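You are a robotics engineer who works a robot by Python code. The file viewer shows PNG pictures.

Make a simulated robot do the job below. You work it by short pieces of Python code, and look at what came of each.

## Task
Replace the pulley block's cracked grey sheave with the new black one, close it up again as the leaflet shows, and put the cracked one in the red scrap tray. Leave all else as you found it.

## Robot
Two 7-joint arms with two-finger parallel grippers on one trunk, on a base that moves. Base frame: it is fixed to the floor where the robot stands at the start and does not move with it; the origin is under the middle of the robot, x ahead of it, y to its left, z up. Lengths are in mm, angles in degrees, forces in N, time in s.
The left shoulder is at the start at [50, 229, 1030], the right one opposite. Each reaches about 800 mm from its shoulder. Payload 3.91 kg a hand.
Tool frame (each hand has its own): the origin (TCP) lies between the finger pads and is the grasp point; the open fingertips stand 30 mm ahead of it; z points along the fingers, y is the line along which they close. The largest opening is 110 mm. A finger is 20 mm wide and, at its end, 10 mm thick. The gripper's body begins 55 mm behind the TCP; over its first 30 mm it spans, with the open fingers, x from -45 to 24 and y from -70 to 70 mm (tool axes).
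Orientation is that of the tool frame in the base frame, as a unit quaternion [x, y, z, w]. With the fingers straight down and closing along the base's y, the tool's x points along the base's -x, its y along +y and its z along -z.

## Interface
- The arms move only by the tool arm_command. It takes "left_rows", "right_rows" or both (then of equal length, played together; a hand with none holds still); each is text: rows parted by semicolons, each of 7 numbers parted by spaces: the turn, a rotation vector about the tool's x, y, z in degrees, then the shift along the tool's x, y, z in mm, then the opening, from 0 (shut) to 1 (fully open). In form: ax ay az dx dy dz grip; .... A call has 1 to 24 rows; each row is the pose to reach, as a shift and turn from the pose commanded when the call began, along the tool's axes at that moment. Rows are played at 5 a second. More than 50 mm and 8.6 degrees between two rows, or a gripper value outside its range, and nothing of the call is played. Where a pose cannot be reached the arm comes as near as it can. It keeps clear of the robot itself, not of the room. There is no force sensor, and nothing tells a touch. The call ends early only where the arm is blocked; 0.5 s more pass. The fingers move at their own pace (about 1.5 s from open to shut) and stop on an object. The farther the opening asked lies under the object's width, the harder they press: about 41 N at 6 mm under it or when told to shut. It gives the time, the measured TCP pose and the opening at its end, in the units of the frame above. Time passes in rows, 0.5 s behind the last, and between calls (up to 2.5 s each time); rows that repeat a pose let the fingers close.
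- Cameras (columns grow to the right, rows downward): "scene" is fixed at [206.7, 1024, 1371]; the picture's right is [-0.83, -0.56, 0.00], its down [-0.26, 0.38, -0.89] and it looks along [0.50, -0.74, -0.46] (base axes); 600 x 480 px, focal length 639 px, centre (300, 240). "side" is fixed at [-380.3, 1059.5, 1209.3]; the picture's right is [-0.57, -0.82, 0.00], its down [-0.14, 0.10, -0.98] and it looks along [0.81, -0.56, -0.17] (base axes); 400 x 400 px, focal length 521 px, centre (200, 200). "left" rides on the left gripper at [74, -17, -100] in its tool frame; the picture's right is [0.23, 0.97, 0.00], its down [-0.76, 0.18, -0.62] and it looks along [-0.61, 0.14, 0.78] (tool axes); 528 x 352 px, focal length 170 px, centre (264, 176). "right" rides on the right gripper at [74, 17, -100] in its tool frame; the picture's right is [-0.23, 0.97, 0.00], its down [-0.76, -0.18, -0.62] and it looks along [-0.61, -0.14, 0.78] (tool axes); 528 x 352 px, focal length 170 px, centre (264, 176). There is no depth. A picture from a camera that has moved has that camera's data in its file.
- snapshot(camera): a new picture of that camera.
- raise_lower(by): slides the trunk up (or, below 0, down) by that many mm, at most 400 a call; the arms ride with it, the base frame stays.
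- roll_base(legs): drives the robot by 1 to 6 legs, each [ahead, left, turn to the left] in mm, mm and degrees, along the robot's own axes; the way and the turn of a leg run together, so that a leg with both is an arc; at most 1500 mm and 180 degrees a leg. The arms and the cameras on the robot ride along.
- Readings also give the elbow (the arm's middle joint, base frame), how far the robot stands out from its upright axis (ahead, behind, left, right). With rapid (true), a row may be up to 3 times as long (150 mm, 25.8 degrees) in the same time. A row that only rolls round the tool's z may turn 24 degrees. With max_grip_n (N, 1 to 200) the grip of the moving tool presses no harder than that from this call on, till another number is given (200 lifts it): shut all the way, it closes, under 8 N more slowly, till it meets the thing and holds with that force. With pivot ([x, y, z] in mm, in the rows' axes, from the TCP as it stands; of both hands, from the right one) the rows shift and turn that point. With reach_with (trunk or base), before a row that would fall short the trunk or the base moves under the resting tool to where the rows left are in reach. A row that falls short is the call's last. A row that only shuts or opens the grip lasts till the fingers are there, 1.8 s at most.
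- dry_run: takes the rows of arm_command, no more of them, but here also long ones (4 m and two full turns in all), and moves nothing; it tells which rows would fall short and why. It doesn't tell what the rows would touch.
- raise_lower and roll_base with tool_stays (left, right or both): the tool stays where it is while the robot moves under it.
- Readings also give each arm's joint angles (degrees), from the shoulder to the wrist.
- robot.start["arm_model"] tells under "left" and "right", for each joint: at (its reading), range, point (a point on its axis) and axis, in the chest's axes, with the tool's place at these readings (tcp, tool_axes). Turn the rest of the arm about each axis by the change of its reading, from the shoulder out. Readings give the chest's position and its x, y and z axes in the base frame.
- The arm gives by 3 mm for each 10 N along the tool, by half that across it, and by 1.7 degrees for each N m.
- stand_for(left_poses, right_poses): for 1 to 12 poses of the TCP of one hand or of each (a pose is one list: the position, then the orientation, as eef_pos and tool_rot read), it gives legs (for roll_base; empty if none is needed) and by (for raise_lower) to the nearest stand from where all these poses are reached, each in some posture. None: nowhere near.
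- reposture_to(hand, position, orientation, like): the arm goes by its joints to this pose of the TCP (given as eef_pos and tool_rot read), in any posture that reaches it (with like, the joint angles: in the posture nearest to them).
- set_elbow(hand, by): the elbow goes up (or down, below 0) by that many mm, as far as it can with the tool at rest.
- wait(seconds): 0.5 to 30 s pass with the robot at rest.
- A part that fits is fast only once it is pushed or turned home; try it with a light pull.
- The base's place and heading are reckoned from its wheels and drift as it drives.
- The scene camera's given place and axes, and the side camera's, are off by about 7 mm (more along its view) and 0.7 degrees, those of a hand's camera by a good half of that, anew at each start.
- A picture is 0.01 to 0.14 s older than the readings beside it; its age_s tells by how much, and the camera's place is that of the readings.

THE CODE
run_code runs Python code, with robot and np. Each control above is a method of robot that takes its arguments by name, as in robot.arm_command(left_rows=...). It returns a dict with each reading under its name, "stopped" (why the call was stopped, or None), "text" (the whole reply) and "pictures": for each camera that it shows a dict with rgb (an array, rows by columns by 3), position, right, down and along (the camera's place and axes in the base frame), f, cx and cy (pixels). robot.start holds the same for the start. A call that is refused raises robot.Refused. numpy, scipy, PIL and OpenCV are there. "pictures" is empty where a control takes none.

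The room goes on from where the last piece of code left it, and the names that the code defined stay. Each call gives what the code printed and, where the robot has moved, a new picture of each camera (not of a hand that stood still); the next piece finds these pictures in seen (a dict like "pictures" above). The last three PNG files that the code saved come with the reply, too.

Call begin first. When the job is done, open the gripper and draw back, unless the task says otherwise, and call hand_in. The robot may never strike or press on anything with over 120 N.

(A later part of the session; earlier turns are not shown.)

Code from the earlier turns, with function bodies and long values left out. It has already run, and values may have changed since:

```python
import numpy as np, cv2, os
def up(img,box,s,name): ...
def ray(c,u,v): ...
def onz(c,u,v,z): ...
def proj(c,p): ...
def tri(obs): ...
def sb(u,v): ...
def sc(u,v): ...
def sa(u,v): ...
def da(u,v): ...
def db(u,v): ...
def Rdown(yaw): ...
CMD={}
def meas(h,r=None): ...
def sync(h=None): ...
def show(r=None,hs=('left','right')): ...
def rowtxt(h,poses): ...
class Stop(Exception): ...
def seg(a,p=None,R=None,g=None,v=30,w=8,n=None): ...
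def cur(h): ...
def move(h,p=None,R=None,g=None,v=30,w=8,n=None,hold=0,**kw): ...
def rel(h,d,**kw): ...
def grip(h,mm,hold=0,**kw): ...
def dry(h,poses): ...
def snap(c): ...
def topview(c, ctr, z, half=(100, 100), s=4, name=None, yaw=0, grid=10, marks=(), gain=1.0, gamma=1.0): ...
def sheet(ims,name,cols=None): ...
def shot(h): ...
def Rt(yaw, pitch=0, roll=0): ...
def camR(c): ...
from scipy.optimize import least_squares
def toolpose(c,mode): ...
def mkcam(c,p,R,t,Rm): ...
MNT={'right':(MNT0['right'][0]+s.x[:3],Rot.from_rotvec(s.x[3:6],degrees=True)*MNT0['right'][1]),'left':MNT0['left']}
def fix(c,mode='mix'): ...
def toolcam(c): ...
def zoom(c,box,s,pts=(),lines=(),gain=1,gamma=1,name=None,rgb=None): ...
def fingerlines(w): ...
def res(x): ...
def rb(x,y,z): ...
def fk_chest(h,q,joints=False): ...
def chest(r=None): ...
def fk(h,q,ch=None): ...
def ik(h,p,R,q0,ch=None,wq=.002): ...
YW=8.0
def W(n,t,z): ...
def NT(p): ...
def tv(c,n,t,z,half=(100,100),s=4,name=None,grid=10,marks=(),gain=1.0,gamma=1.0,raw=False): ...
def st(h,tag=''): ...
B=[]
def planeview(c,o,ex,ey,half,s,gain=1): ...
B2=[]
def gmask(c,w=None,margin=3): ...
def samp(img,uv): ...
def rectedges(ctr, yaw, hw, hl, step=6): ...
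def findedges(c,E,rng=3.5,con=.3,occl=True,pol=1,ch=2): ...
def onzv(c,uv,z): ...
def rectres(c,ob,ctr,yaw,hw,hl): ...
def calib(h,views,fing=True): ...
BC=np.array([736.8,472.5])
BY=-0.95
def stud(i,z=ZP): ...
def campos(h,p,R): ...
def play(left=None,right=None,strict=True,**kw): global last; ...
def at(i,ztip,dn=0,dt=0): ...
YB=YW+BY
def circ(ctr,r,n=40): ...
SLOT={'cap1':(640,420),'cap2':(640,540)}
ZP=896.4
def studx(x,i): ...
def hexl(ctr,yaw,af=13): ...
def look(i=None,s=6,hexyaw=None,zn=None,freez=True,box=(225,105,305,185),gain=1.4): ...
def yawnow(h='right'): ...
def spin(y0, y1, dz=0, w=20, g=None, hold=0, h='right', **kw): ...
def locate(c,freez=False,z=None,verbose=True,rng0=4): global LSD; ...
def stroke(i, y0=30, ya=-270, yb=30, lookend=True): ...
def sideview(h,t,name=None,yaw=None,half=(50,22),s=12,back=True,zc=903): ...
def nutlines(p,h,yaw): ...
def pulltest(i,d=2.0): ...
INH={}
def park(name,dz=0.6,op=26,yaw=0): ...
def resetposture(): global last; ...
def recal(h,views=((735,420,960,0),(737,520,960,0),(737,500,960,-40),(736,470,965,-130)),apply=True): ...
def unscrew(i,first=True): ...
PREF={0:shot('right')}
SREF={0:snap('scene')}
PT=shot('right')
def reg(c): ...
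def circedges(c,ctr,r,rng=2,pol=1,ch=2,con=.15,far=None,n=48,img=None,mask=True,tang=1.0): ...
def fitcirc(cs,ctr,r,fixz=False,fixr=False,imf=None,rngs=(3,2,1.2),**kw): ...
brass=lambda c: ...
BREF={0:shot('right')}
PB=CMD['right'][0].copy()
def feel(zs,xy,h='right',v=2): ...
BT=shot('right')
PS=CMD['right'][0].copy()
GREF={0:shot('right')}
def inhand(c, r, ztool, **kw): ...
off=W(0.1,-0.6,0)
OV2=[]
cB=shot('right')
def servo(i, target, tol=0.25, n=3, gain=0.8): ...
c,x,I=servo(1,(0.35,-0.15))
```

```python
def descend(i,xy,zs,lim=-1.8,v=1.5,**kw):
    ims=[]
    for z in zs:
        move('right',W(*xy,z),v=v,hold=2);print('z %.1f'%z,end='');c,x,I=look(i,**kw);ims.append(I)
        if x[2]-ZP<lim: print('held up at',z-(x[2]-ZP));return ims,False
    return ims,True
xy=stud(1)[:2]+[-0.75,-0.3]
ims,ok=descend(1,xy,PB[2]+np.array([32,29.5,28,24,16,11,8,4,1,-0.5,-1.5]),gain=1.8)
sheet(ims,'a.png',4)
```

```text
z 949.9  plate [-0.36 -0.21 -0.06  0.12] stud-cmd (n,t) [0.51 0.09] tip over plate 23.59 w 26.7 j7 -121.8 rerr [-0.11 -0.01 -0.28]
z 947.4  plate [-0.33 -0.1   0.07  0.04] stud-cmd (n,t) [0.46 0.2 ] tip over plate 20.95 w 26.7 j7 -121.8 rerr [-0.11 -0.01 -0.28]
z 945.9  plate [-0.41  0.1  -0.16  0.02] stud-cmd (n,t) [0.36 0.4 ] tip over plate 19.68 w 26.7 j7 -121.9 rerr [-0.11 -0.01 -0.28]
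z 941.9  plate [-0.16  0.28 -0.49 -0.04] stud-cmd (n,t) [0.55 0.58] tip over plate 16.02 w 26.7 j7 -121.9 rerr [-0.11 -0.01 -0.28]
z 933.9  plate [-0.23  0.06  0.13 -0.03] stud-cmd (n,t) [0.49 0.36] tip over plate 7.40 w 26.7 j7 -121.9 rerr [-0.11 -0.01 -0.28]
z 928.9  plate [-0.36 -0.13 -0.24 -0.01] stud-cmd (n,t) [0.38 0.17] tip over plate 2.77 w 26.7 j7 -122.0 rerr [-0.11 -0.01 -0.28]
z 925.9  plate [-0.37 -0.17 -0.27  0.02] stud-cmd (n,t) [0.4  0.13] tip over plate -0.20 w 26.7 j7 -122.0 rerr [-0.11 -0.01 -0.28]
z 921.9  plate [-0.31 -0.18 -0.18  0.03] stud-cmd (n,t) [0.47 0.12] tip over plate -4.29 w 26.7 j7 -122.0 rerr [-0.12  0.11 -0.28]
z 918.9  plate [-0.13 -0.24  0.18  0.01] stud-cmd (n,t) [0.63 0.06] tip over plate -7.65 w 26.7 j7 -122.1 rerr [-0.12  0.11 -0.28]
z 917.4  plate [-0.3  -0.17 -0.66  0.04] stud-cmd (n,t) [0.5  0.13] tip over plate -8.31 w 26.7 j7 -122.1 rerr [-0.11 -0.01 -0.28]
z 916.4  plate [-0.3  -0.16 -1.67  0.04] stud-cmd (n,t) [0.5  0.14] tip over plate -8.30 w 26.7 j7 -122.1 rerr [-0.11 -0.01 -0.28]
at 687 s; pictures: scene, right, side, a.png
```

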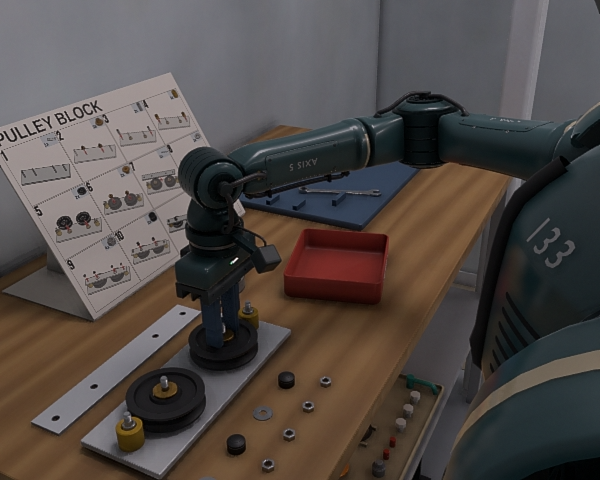

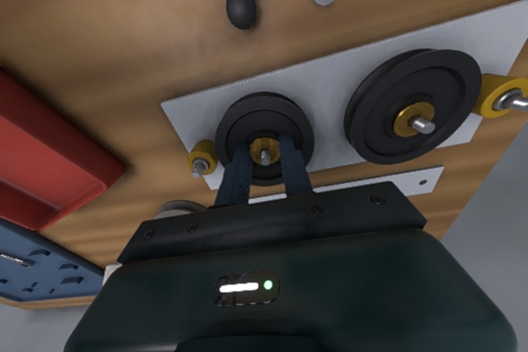

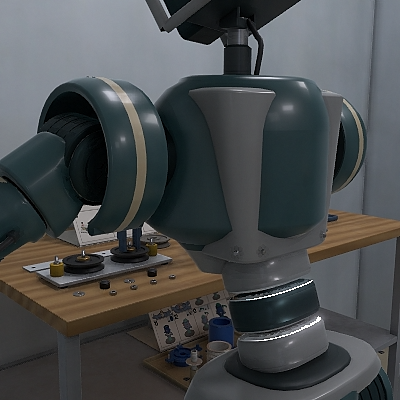

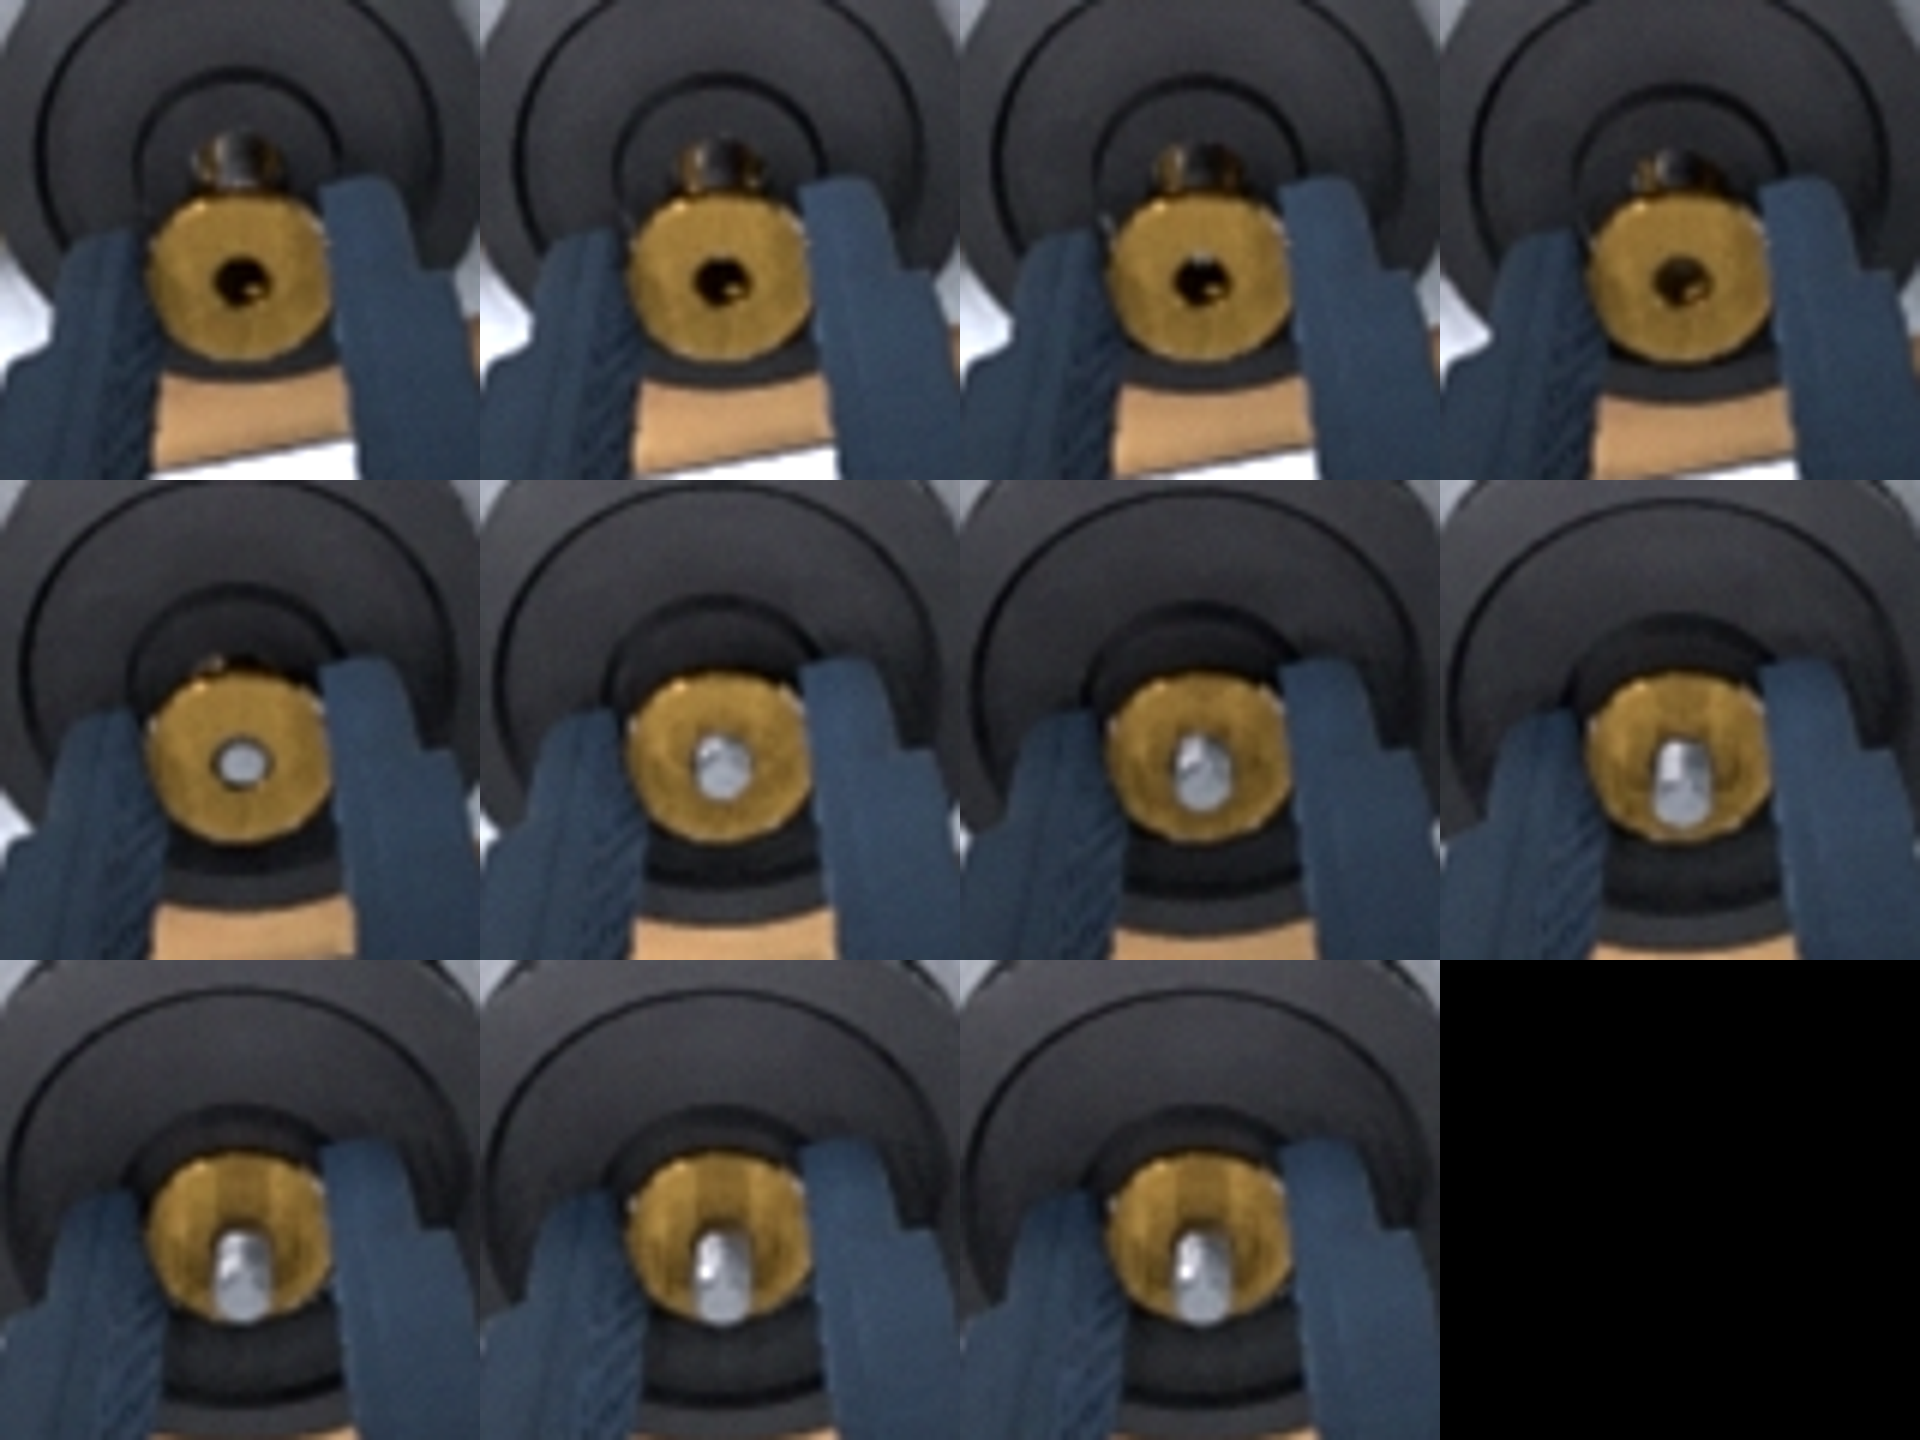

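```python
move('right',W(*xy,PB[2]-0.2),hold=1);grip('right',36,hold=1);rel('right',[0,0,10],v=4);grip('right',15,hold=1)
ims,ok=descend(1,stud(1)[:2]+[-0.3,-0.2],[924,922,920.5,919.5],lim=-2.2)
rel('right',[0,0,20],v=6);rel('right',[0,0,20],g=40/110)
OV2=[]
for n,t,z,yw,pit in ((790,420,958,0,0),(736,470,955,0,0),(755,470,968,0,35)):
    move('right',W(n,t,z),Rt(YB+yw,pit),hold=2);c=fix(shot('right'));locate(c,True);OV2.append(reg(c))
for i in (1,2):
    x,o=fitcirc(OV2,np.r_[stud(i)[:2],891],14,imf=brass,far=1);print('flange',i,x-np.r_[stud(i)[:2],0,0],[len(k) for k in o])
    x,o=fitcirc(OV2,np.r_[stud(i)[:2],886],45,pol=-1,far=1);print('rim',i,x-np.r_[stud(i)[:2],0,0],[len(k) for k in o])
zoom(OV2[2],(60,0,480,150),4,gain=1.5,name='a.png')
```

```text
z 924.0  plate [-0.05 -0.26 -0.51  0.14] stud-cmd (n,t) [ 0.39 -0.06] tip over plate -1.89 w 14.8 j7 -122.0 rerr [-0.11 -0.01 -0.28]
z 922.0  plate [ 0.24 -0.18 -0.34 -0.02] stud-cmd (n,t) [0.52 0.02] tip over plate -4.06 w 14.8 j7 -122.0 rerr [-0.11 -0.01 -0.28]
z 920.5  plate [ 0.23 -0.24 -1.65 -0.03] stud-cmd (n,t) [ 0.5  -0.04] tip over plate -4.25 w 14.8 j7 -122.0 rerr [ 0.    0.   -0.28]
z 919.5  plate [ 0.25 -0.25 -2.64 -0.03] stud-cmd (n,t) [ 0.51 -0.05] tip over plate -4.26 w 14.8 j7 -122.0 rerr [ 0.01 -0.11 -0.28]
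held up at 922.1384065657852
plate d(n,t,z,yaw) [ 0.07  1.72 -1.    0.  ] sd [0.05 0.05 0.07 0.03] 0 96
plate d(n,t,z,yaw) [ 0.57 -0.15 -0.12 -0.02] sd [0.05 0.05 0.06 0.03] 0 116
plate d(n,t,z,yaw) [ 1.07 -0.08  0.06  0.13] sd [0.12 0.09 0.09 0.04] 0 53
flange 1 [  0.1   -0.05 890.72  13.8 ] [33, 11, 22]
rim 1 [  0.16  -0.39 886.46  44.7 ] [44, 15, 22]
flange 2 [  0.3    0.28 890.61  13.8 ] [25, 25, 22]
rim 2 [  0.08   0.2  886.76  44.5 ] [16, 19, 24]
at 699 s; pictures: scene, right, side, a.png
```

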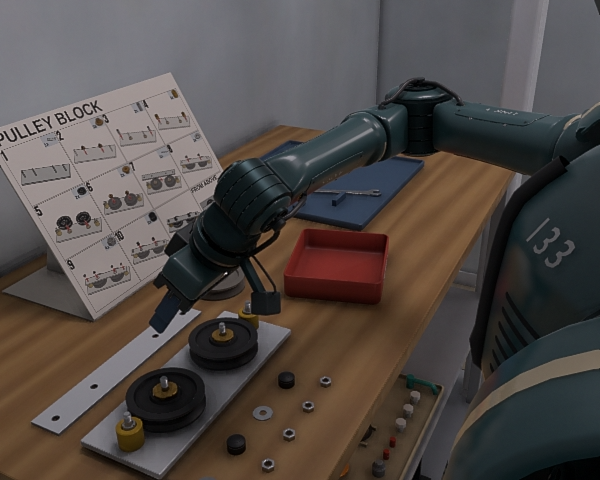

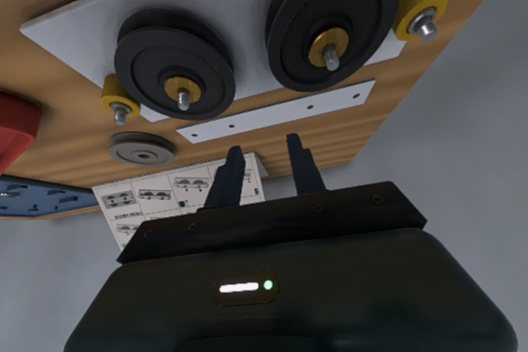

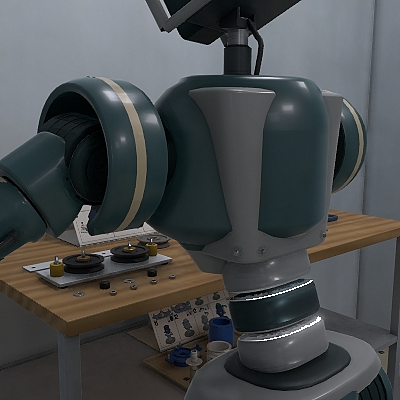

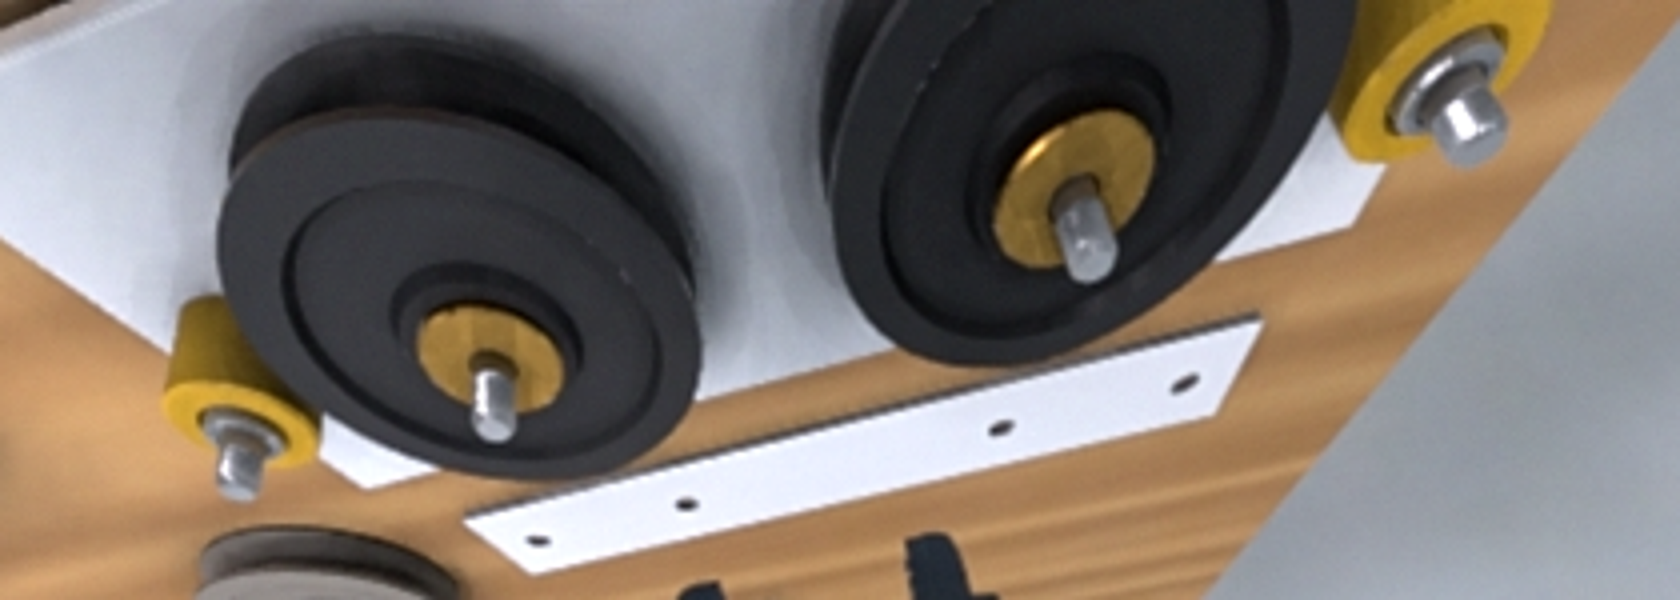

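```python
move('right',W(780,472,985),Rt(YB));move('right',W(*SLOT['plate'],965),Rt(YB-90),g=60/110)
move('right',W(*SLOT['plate'],890),v=15);move('right',W(*SLOT['plate'],881.0),v=3,hold=2);c0=shot('right')
grip('right',34,hold=4);st('right');rel('right',[0,0,10],v=2);rel('right',[0,0,70],v=12)
move('right',W(*BC,961),v=12);move('right',W(*BC,ZP+28+22),v=4,hold=3);c1=shot('right')
def platehand(c):
    # plate pose in the hand: hole centre (tool x,y), and edges' y at two x
    cc=mkcam(c,W(0,0,0),Rt(YW),*MNT[c['hand']]);zt=28.0
    x,o=fitcirc([cc],[-60,0,-zt],4.8,fixz=True,pol=-1,rngs=(2,1.2),mask=False)
    E=[(W(n,sg*22.1,-zt),W(0,sg,0),W(1,0,0),0 if sg<0 else 1) for n in np.arange(-90,-25,3.) for sg in(-1,1)]
    ob=findedges(cc,E,rng=2,occl=False);P=np.array([NT(p) for p in onzv(cc,np.array([o[0] for o in ob]),-zt)]);sg=np.sign(P[:,1])
    s=least_squares(lambda a:(P[:,1]-a[0]-np.radians(a[1])*P[:,0]-sg*a[2])/.2,[0,0,22.],loss='cauchy')
    return np.r_[x[0],x[1],x[3]],s.x,len(P)
for k in (PREF[0],PREF[16],PREF[22],PT,c0,c1): print(platehand(k))
def basehand(c):
    c=fix(c);x=locate(c,True,verbose=False);p,R=toolpose(c,'mix');v=R.apply([-1,0,0])
    y,o=fitcirc([c],np.r_[studx(x,2)[:2],886.5+x[2]-ZP],44.7,fixz=True,fixr=True,pol=-1,rngs=(3,1.5),far=1)
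    return (x[:3]-NT(p)),'yaw',round(x[3]+YW-90-np.degrees(np.arctan2(v[1],v[0])),2),'sheave2',y[:2]-NT(p)[:2]
for k in (PREF[3],PREF[9],PREF[12],PREF[16],PREF[22],c1): print(basehand(k))
sheet([zoom(k,(205,35,295,125),6,gain=1.2) for k in (PREF[22],c1)],'a.png')
```

```text
cmd [850.  472.5 881. ] meas [852.19 472.8  880.8 ] fkc [ 614.6   -88.23 -272.95] rerr [-0.09  0.08 -0.08] w 43.5 j7 -54.7 ch 1153.0
(array([-59.53,  -0.07,   5.09]), array([ 0.13,  0.15, 22.17]), 42)
(array([-59.77,  -0.14,   4.72]), array([ 0.15,  0.15, 22.15]), 37)
(array([-59.73,  -0.15,   4.66]), array([ 0.17,  0.18, 22.15]), 35)
(array([-59.43,  -0.27,   4.74]), array([-0.01,  0.16, 22.16]), 43)
(array([-59.95,  -0.57,   4.73]), array([-0.35,  0.1 , 22.13]), 43)
(array([-60.14,  -0.15,   4.69]), array([ 0.07,  0.1 , 22.29]), 34)
(array([  0.11,  -0.  , -29.62]), 'yaw', np.float64(0.56), 'sheave2', array([ 1.06, 60.18]))
(array([ -0.09,   0.  , -37.02]), 'yaw', np.float64(0.56), 'sheave2', array([ 0.79, 60.18]))
(array([ -0.42,   0.01, -40.07]), 'yaw', np.float64(0.52), 'sheave2', array([ 0.34, 59.92]))
(array([ -0.34,   0.01, -43.82]), 'yaw', np.float64(0.55), 'sheave2', array([ 0.71, 60.19]))
(array([ -0.74,   0.01, -49.83]), 'yaw', np.float64(0.51), 'sheave2', array([ 0.17, 59.82]))
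(array([ -0.82,   0.01, -50.29]), 'yaw', np.float64(0.47), 'sheave2', array([ 0.17, 60.33]))
at 715 s; pictures: scene, right, side, a.png
```

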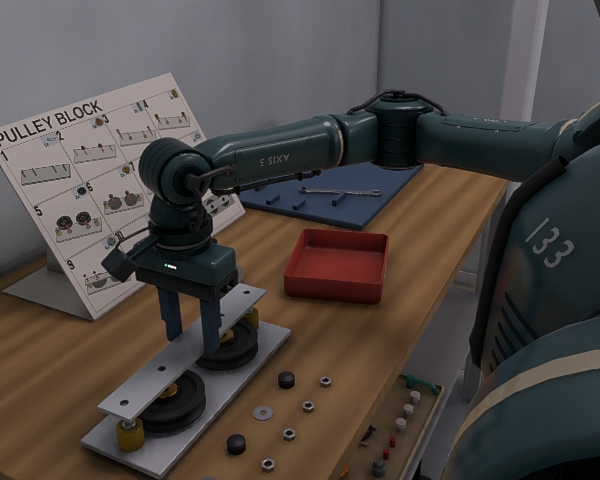

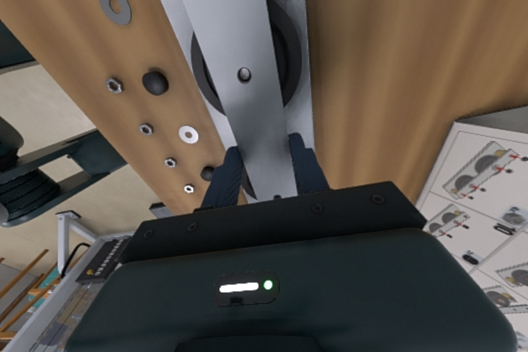

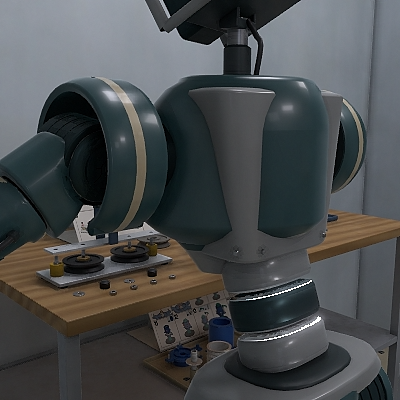

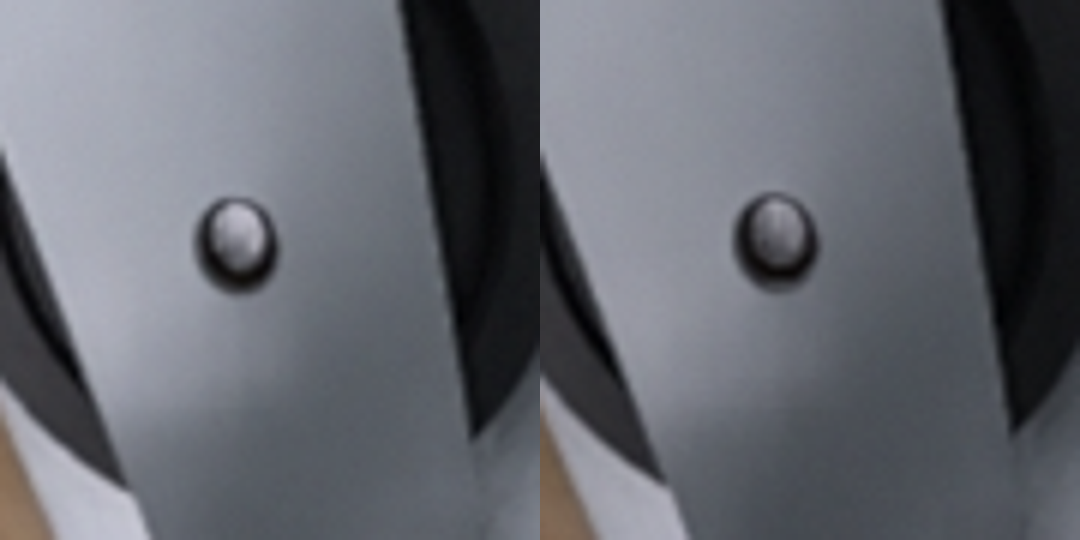

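```python
ims=[];sims=[]
for h in (16,13.5,11,8,4,1,-0.5,-1.8):
    move('right',W(BC[0]-0.3,BC[1],ZP+28+h),v=1.2,hold=2);c=shot('right');b=basehand(c);ph=platehand(c)
    print(h,b,ph[0],ph[1]);ims.append(zoom(c,(205,35,295,125),4,gain=1.2))
    if -b[0][2]-28-h>1.9: print('held up');break
sheet(ims,'a.png',4)
sheet([zoom(k,(80,270,300,480),3,gain=1.3) for k in (SREF[0],snap('scene'))],'b.png')
```

```text
16 (array([ -0.11,   0.01, -43.9 ]), 'yaw', np.float64(0.5), 'sheave2', array([ 0.84, 60.16])) [-60.    -0.16   4.72] [ 0.09  0.11 22.29]
13.5 (array([ -0.63,   0.01, -41.63]), 'yaw', np.float64(0.45), 'sheave2', array([ 0.29, 59.79])) [-59.95  -0.26   4.78] [ 0.07  0.08 22.28]
11 (array([  0.16,   0.  , -39.27]), 'yaw', np.float64(0.46), 'sheave2', array([ 1.01, 60.53])) [-60.07  -0.2    4.8 ] [ 0.06  0.08 22.29]
8 (array([ -0.44,   0.01, -35.52]), 'yaw', np.float64(0.42), 'sheave2', array([ 0.59, 60.11])) [-59.92  -0.21   4.93] [ 0.03  0.06 22.29]
4 (array([ -0.29,   0.01, -31.82]), 'yaw', np.float64(0.49), 'sheave2', array([ 0.59, 59.55])) [-59.61  -0.31   5.16] [ 0.03  0.06 22.3 ]
1 (array([ -0.23,   0.01, -29.03]), 'yaw', np.float64(0.49), 'sheave2', array([ 0.66, 60.  ])) [-59.72  -0.3    5.16] [ 0.03  0.06 22.3 ]
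-0.5 (array([ -0.41,   0.01, -27.59]), 'yaw', np.float64(0.4), 'sheave2', array([ 0.46, 60.  ])) [-59.84  -0.32   5.1 ] [ 0.02  0.06 22.29]
-1.8 (array([ -0.43,   0.01, -27.6 ]), 'yaw', np.float64(0.4), 'sheave2', array([ 0.44, 59.96])) [-59.82  -0.31   5.1 ] [ 0.01  0.05 22.29]
at 724 s; pictures: scene, right, side, a.png, b.png
```

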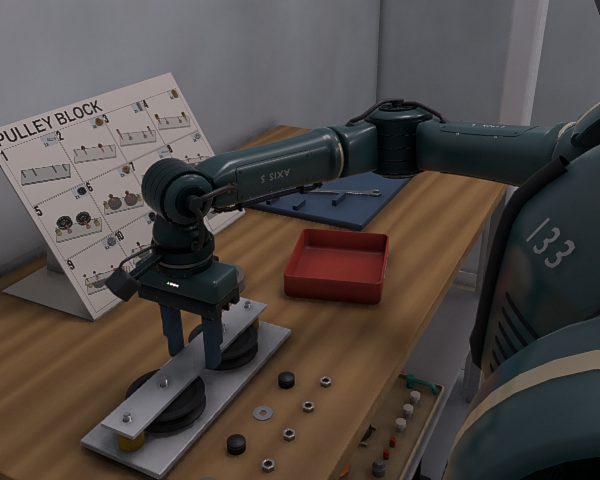

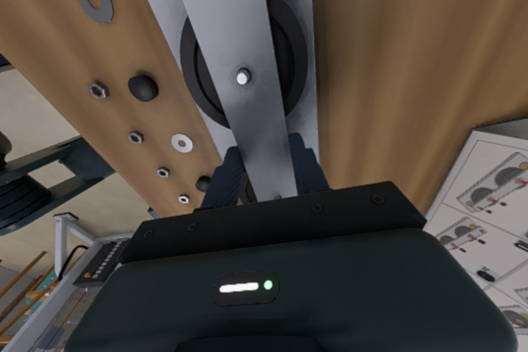

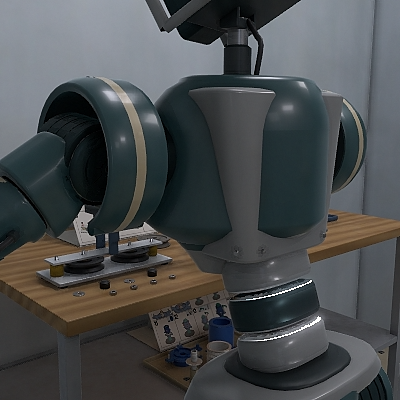

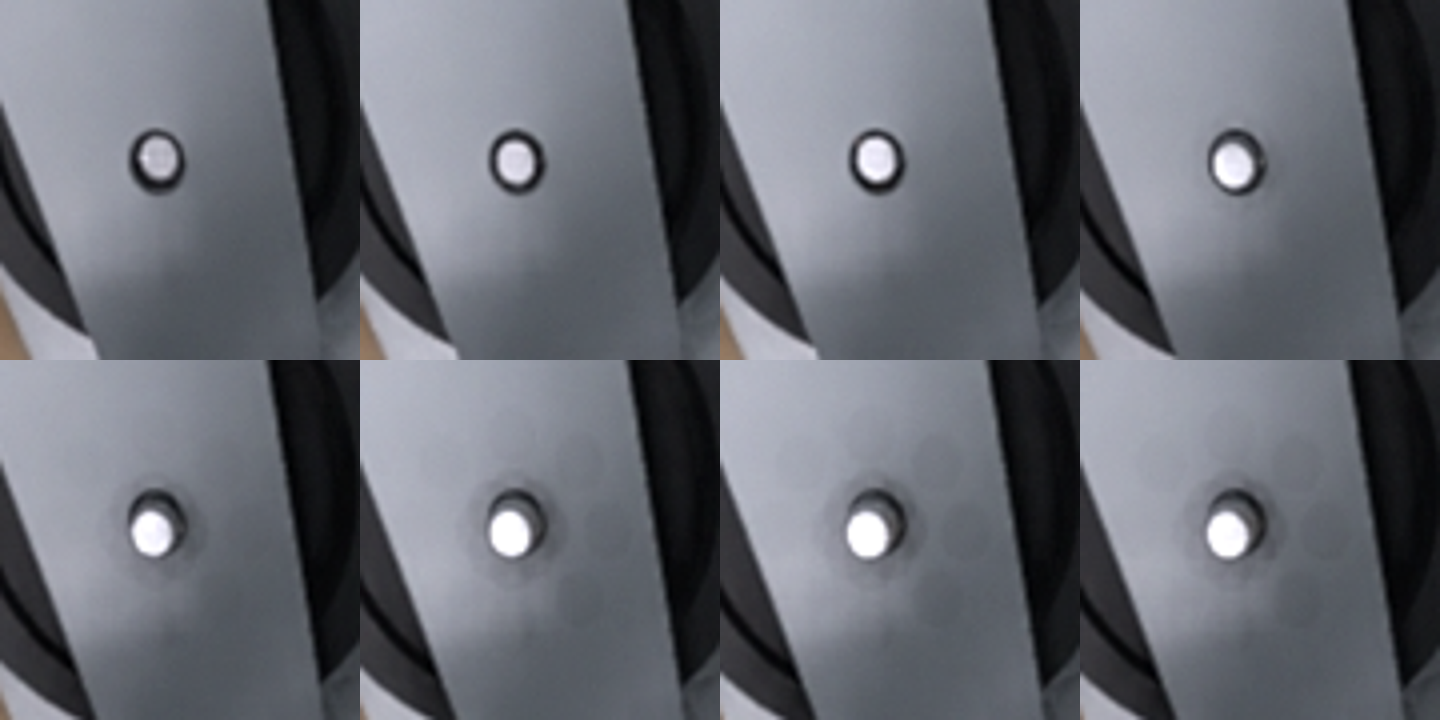

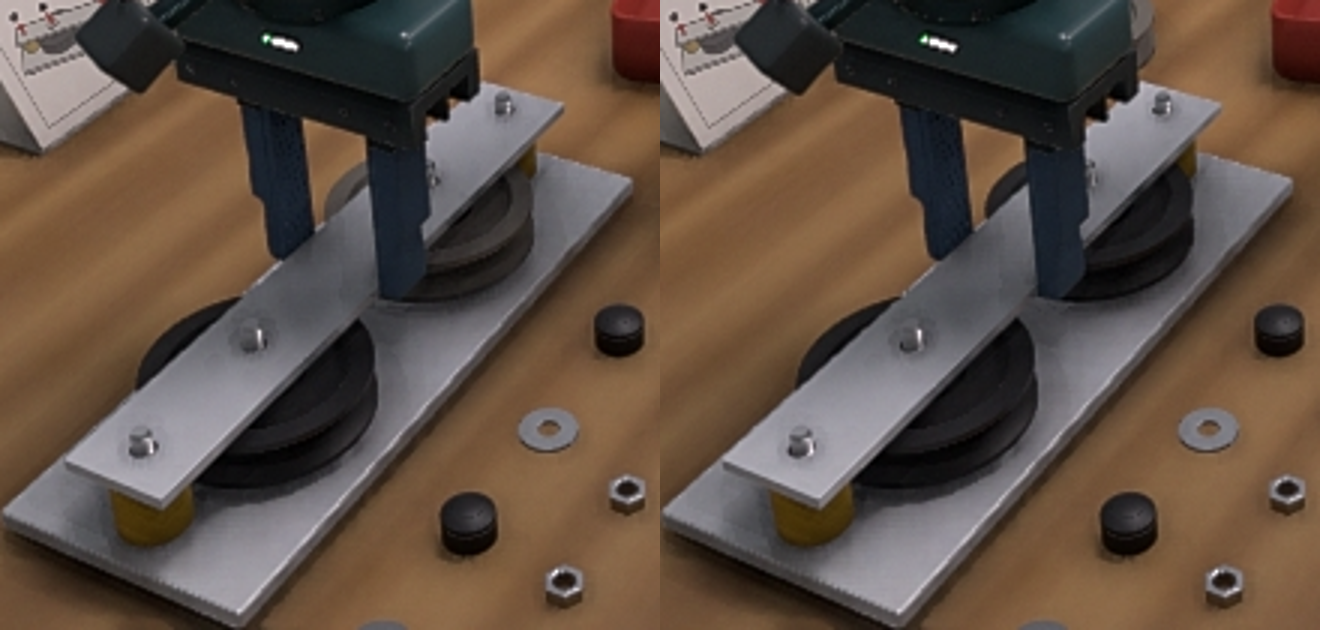

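```python
move('right',W(BC[0]-0.5,BC[1]-0.3,ZP+28-0.3),hold=2);grip('right',60,hold=1);rel('right',[0,0,15],v=5);rel('right',[0,0,25])
def topvsbase(cs):
    x=np.r_[BC,ZP,BY]
    for it in range(3):
        obs=[findedges(c,rectedges(x[:3],x[3],22.1,139.7),rng=2) for c in cs]
        x=least_squares(lambda x:np.concatenate([rectres(c,ob,x[:3],x[3],22.1,139.7)/.3 for c,ob in zip(cs,obs) if ob]),x,loss='cauchy').x
    return x-np.r_[BC,ZP,BY]
TOPON=False
print('before',topvsbase([reg(fix(c)) for c in (B[1],B[2],B2[4],B2[8])]))
TV=[]
for n,t,z,yw in ((736,470,965,-180),(737,530,965,0),(735,440,965,0),(785,470,955,0)):
    move('right',W(n,t,z),Rt(YB+yw),hold=2);c=fix(shot('right'));locate(c,True);TV.append(reg(c))
print('now',topvsbase(TV[:3]))
tv(TV[3],737,472,ZP,(30,150),6,grid=0,name='a.png',gain=1.2,marks=[stud(i)[:2] for i in range(4)])
```

```text
before [0.12 0.05 0.01 0.05]
plate d(n,t,z,yaw) [-0.17 -0.09  0.13  0.08] sd [0.06 0.07 0.09 0.04] 0 101
plate d(n,t,z,yaw) [-0.97  0.16 -0.32  0.05] sd [0.05 0.09 0.1  0.03] 0 85
plate d(n,t,z,yaw) [-0.8  -0.02  0.54  0.09] sd [0.05 0.06 0.08 0.03] 0 90
plate d(n,t,z,yaw) [ 0.95  0.2  -0.23  0.04] sd [0.05 0.08 0.09 0.04] 0 85
now [ 0.8  -0.04  0.34 -0.01]
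at 737 s; pictures: scene, right, side, a.png
```

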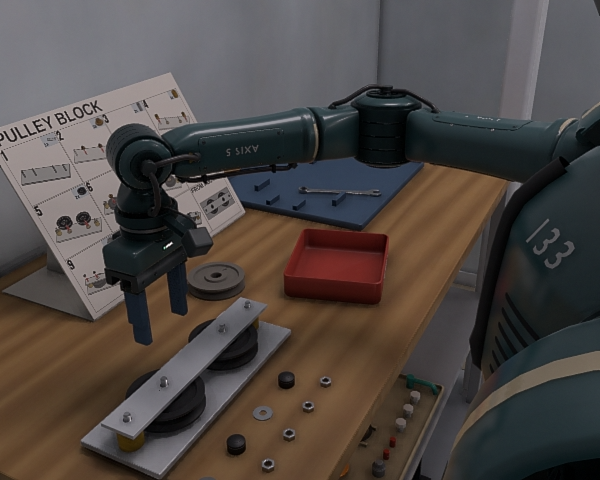

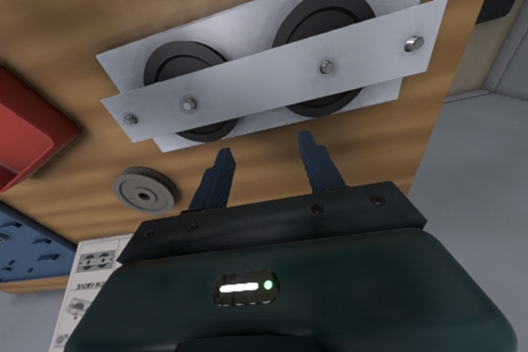

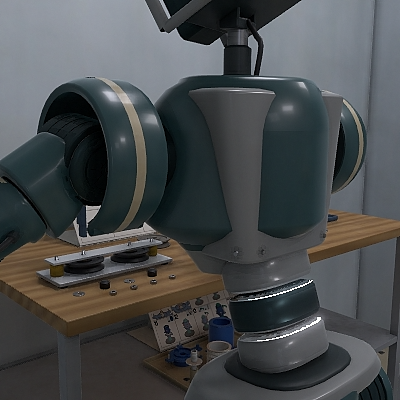

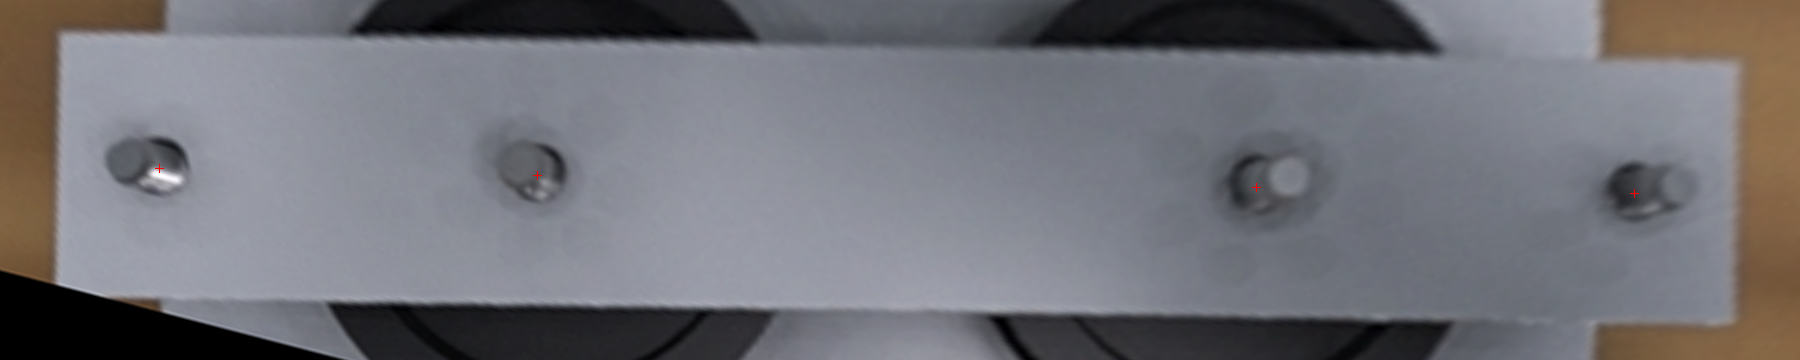

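```python
def plateoff(c):
    c=reg(fix(c));x=np.r_[BC,ZP,BY]
    ob=findedges(c,rectedges(x[:3],x[3],22.1,139.7),rng=2,occl=False)
    s=least_squares(lambda y:np.r_[rectres(c,ob,[y[0],x[1],y[1]],y[2],22.1,139.7)/.3,(y[1]-ZP)/1],[x[0],ZP,BY],loss='cauchy').x
    return s-[BC[0],ZP,BY]
print('ref',plateoff(PREF[0]))
move('right',W(*BC,955),Rt(YB-90));move('right',W(BC[0]-0.9,BC[1],ZP+28),v=6,hold=2);c=shot('right');print(plateoff(c),basehand(c))
grip('right',36,hold=4);c=shot('right');print(plateoff(c),basehand(c))
zoom(c,(205,35,295,125),6,gain=1.2,name='a.png')
```

```text
ref [-0.27  0.63 -0.13]
[ 0.54  0.51 -0.08] (array([  0.52,   0.01, -28.39]), 'yaw', np.float64(0.42), 'sheave2', array([ 1.36, 60.45]))
[-0.3   0.59 -0.15] (array([  0.41,   0.01, -28.49]), 'yaw', np.float64(0.46), 'sheave2', array([ 1.23, 60.44]))
at 744 s; pictures: scene, right, side, a.png
```

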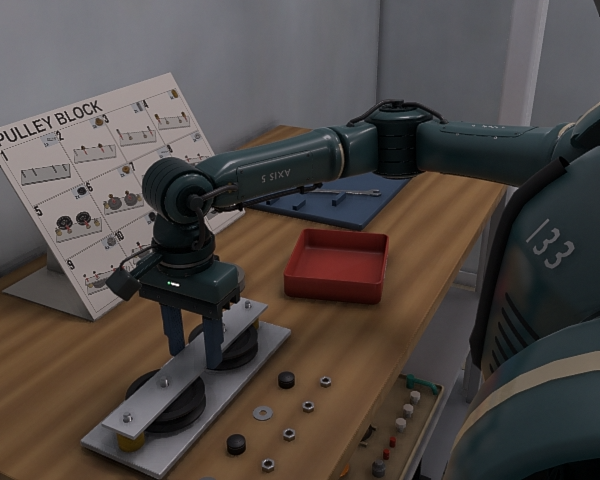

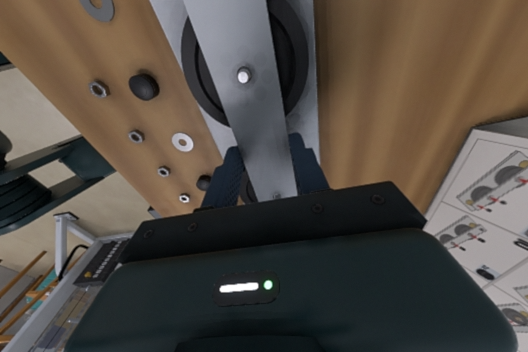

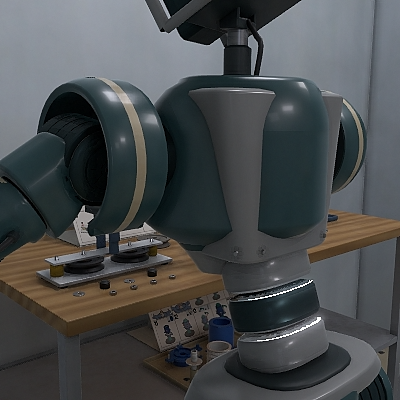

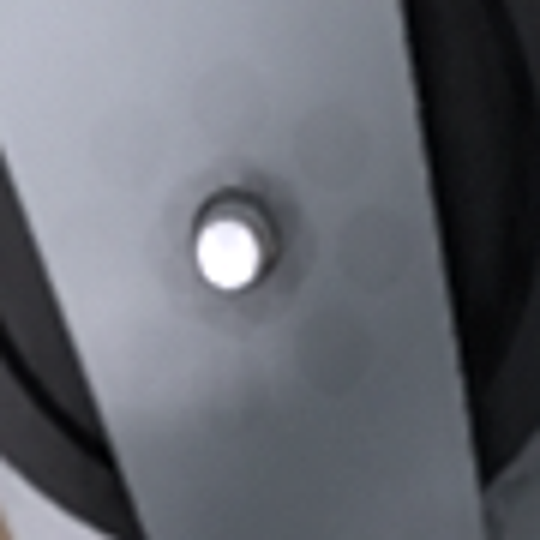

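```python
grip('right',60,hold=1);print(plateoff(shot('right')));rel('right',[0,0,15],v=5);rel('right',[0,0,25]);TOPON=True
move('right',W(700,472,965),Rt(YB));resetposture();recal('right')
steel=lambda c:c['rgb'][...,2].astype(float)
def washerin(c,zt=29.6): 
    return inhand(c,12,zt,imf=steel,rngs=(2.5,1.2),far=1),inhand(c,4.3,zt,imf=steel,pol=-1,rngs=(2,1.2),mask=False)
for k in('w1','w2'): print(k,washerin(INH[k]))
move('right',W(700,480,965),Rt(YB),g=34/110);move('right',W(*SLOT['w1'],960));move('right',W(*SLOT['w1'],884),v=15,hold=2);c=shot('right');print(washerin(c,33.1))
zoom(c,(235,120,295,180),8,gain=1.4,name='a.png')
```

```text
[-0.35  0.56 -0.09]
None [157.0, 582.9, 1136.5]
left p [609.9 974.6 951. ] err [ 0.1 -1.2  1.2] rerr [-0.    0.06 -0.01] w 109.9 q [11.3, 57.8, -15.3, 124.7, -156.4, 58.7, -135.9]
right p [627.1 566.2 964.6] err [-0.4   1.37 -0.4 ] rerr [-0.22 -0.13 -0.28] w 59.3 q [98.2, 27.6, -97.1, 95.9, -83.3, 86.2, -110.8]
plate d(n,t,z,yaw) [-0.3   0.25 -0.17  0.1 ] sd [0.05 0.06 0.07 0.03] 47 86
plate d(n,t,z,yaw) [-1.02 -0.82  0.23  0.1 ] sd [0.05 0.06 0.07 0.03] 44 90
plate d(n,t,z,yaw) [-0.71  0.07  0.13 -0.11] sd [0.05 0.08 0.12 0.03] 29 73
plate d(n,t,z,yaw) [-0.46 -0.5   0.06  0.26] sd [0.07 0.07 0.1  0.04] 31 71
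mean [-0.62 -0.25  0.06  0.09]
w1 (array([ 3.25,  0.7 , 15.29,  6.  ]), array([ 0.01,  0.08,  3.87, 48.  ]))
w2 (array([ 1.82,  0.48, 13.7 ,  6.  ]), array([ 0.5 ,  0.06,  3.91, 48.  ]))
(array([-0.92,  0.74, 12.03, 27.  ]), array([-0.7 ,  1.06,  3.98, 48.  ]))
at 764 s; pictures: scene, right, side, a.png
```

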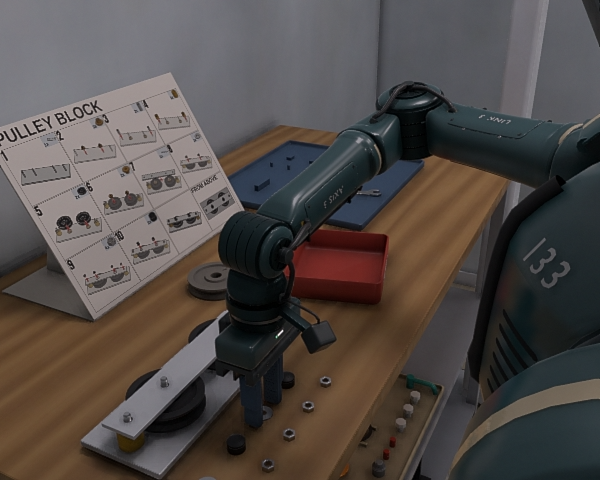

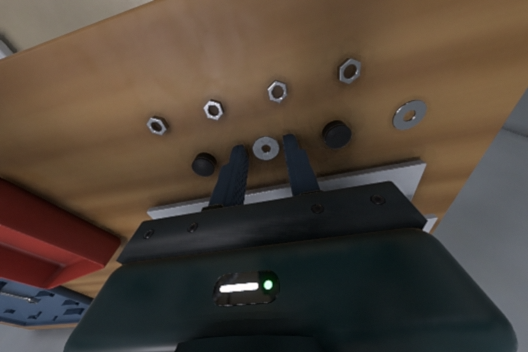

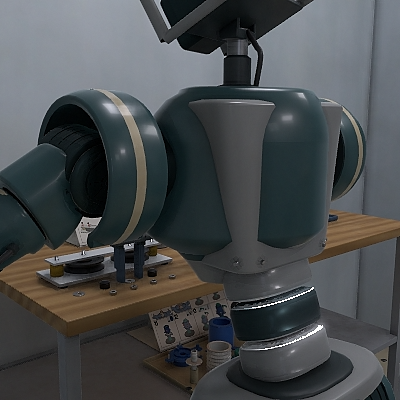

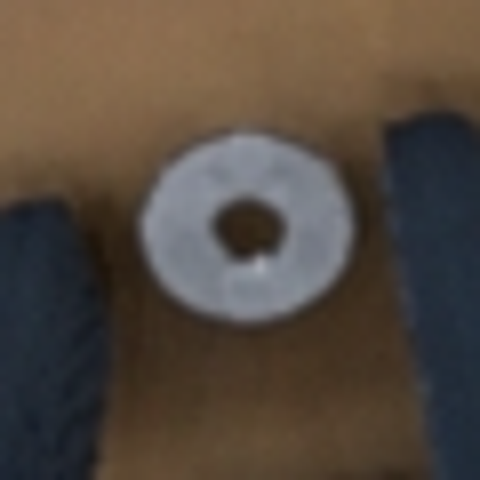

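```python
def pickwasher(name,hover=True):
    if hover:
        move('right',W(*SLOT[name],960),Rt(YB),g=34/110);move('right',W(*SLOT[name],884),v=15,hold=2)
    c=shot('right');o,hh=washerin(c,33.1);print('on bench',o,hh)
    xy=np.array(SLOT[name])+[-o[0],o[1]]
    move('right',W(*xy,879.7),v=1.5,hold=2);st('right');grip('right',16,hold=3);st('right')
    rel('right',[0,0,8],v=2);rel('right',[0,0,12],v=6,hold=1);c=shot('right');hh=washerin(c)[1];print('in hand',hh)
    rel('right',[0,0,60],v=20);return c,hh
def hover(i,tgt,zs,yaw=0):
    # mean of several looks on the way down; returns the aim (n,t)
    xy=stud(i)[:2]-tgt;es=[]
    move('right',W(*xy,960),Rt(YB+yaw),v=20)
    for z in zs:
        move('right',W(*xy,z),v=4,hold=2);c,x,I=look(i);es.append(studx(x,i)[:2]-stud(i)[:2])
    e=np.mean(es,0);print('mean offset',e);return xy+e,I
c,hh=pickwasher('w1',False)
tgt=np.array([-hh[0],hh[1]-0.2])
xy,I=hover(1,tgt,[950,946,943,941])
sheet([zoom(c,(225,105,305,185),6,gain=1.4),I],'a.png')
```

```text
on bench [-0.91  0.75 12.03 27.  ] [-0.73  1.06  3.99 48.  ]
 cmd [640.91 480.75 879.7 ] meas [640.47 480.94 880.8 ] fkc [ 403.95  -78.01 -259.28] rerr [ 0.01 -0.11 -0.17] w 33.4 j7 -99.2 ch 1139.9
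 cmd [640.91 480.75 879.7 ] meas [640.55 480.83 880.8 ] fkc [ 404.83  -78.25 -259.31] rerr [ 0.01 -0.11 -0.17] w 21.3 j7 -99.2 ch 1139.8
in hand [-0.23  0.05  3.92 48.  ]
  plate [-0.29  0.19  0.27  0.11] stud-cmd (n,t) [0.04 0.03] tip over plate 23.33 w 21.3 j7 -121.9 rerr [ 0.01 -0.11 -0.17]
  plate [-0.17  0.16  0.13  0.01] stud-cmd (n,t) [0.07 0.01] tip over plate 19.47 w 21.3 j7 -121.9 rerr [ 0.01 -0.11 -0.17]
  plate [ 0.31 -0.95  0.17  0.11] stud-cmd (n,t) [ 0.65 -1.11] tip over plate 16.43 w 21.3 j7 -121.7 rerr [ 0.01 -0.11 -0.17]
  plate [-0.17 -0.16  0.21  0.1 ] stud-cmd (n,t) [ 0.17 -0.31] tip over plate 14.39 w 21.3 j7 -121.9 rerr [ 0.01 -0.11 -0.17]
mean offset [ 0.01 -0.19]
at 775 s; pictures: scene, right, side, a.png
```

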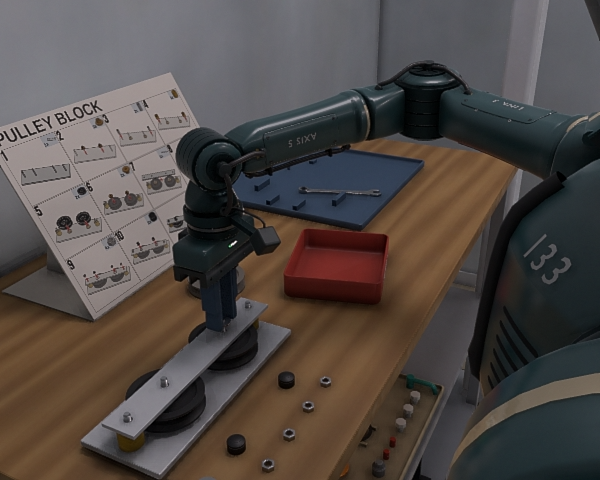

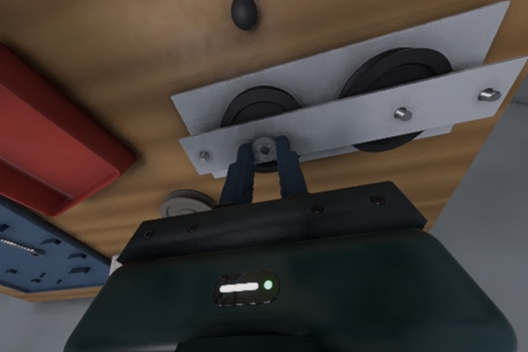

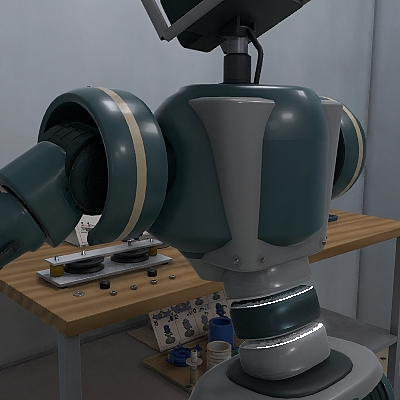

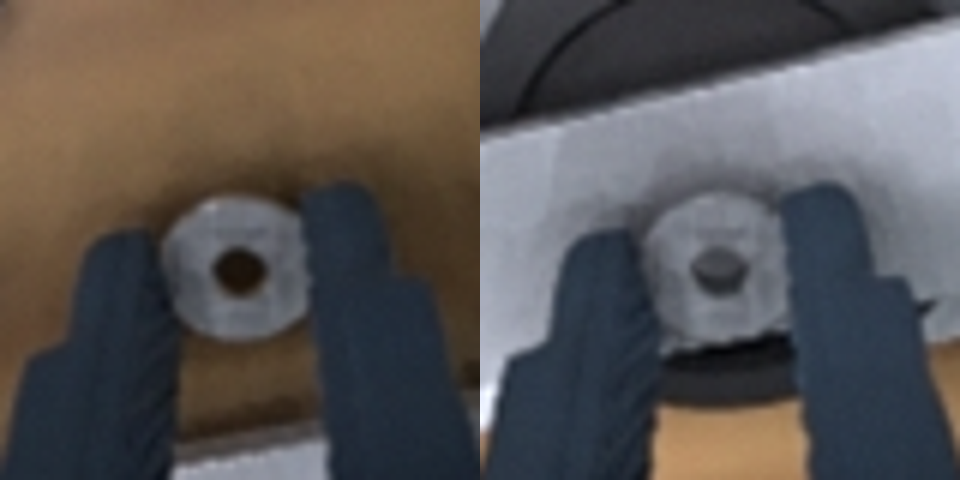

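```python
ims,ok=descend(1,xy,[939.3,938,936.8],lim=-1.2,v=0.8,box=(235,120,295,180),s=7)
sheet(ims,'a.png',4)
```

```text
z 939.3  plate [-0.   -0.12 -0.36  0.07] stud-cmd (n,t) [ 0.28 -0.08] tip over plate 13.26 w 21.3 j7 -121.9 rerr [ 0.01 -0.11 -0.17]
z 938.0  plate [-0.2  -0.31  0.37  0.14] stud-cmd (n,t) [ 0.17 -0.28] tip over plate 11.23 w 21.3 j7 -121.9 rerr [ 0.01 -0.11 -0.17]
z 936.8  plate [ 0.08 -0.24  0.21 -0.08] stud-cmd (n,t) [ 0.21 -0.2 ] tip over plate 10.19 w 21.3 j7 -121.8 rerr [ 0.01 -0.11 -0.17]
at 778 s; pictures: scene, right, side, a.png
```

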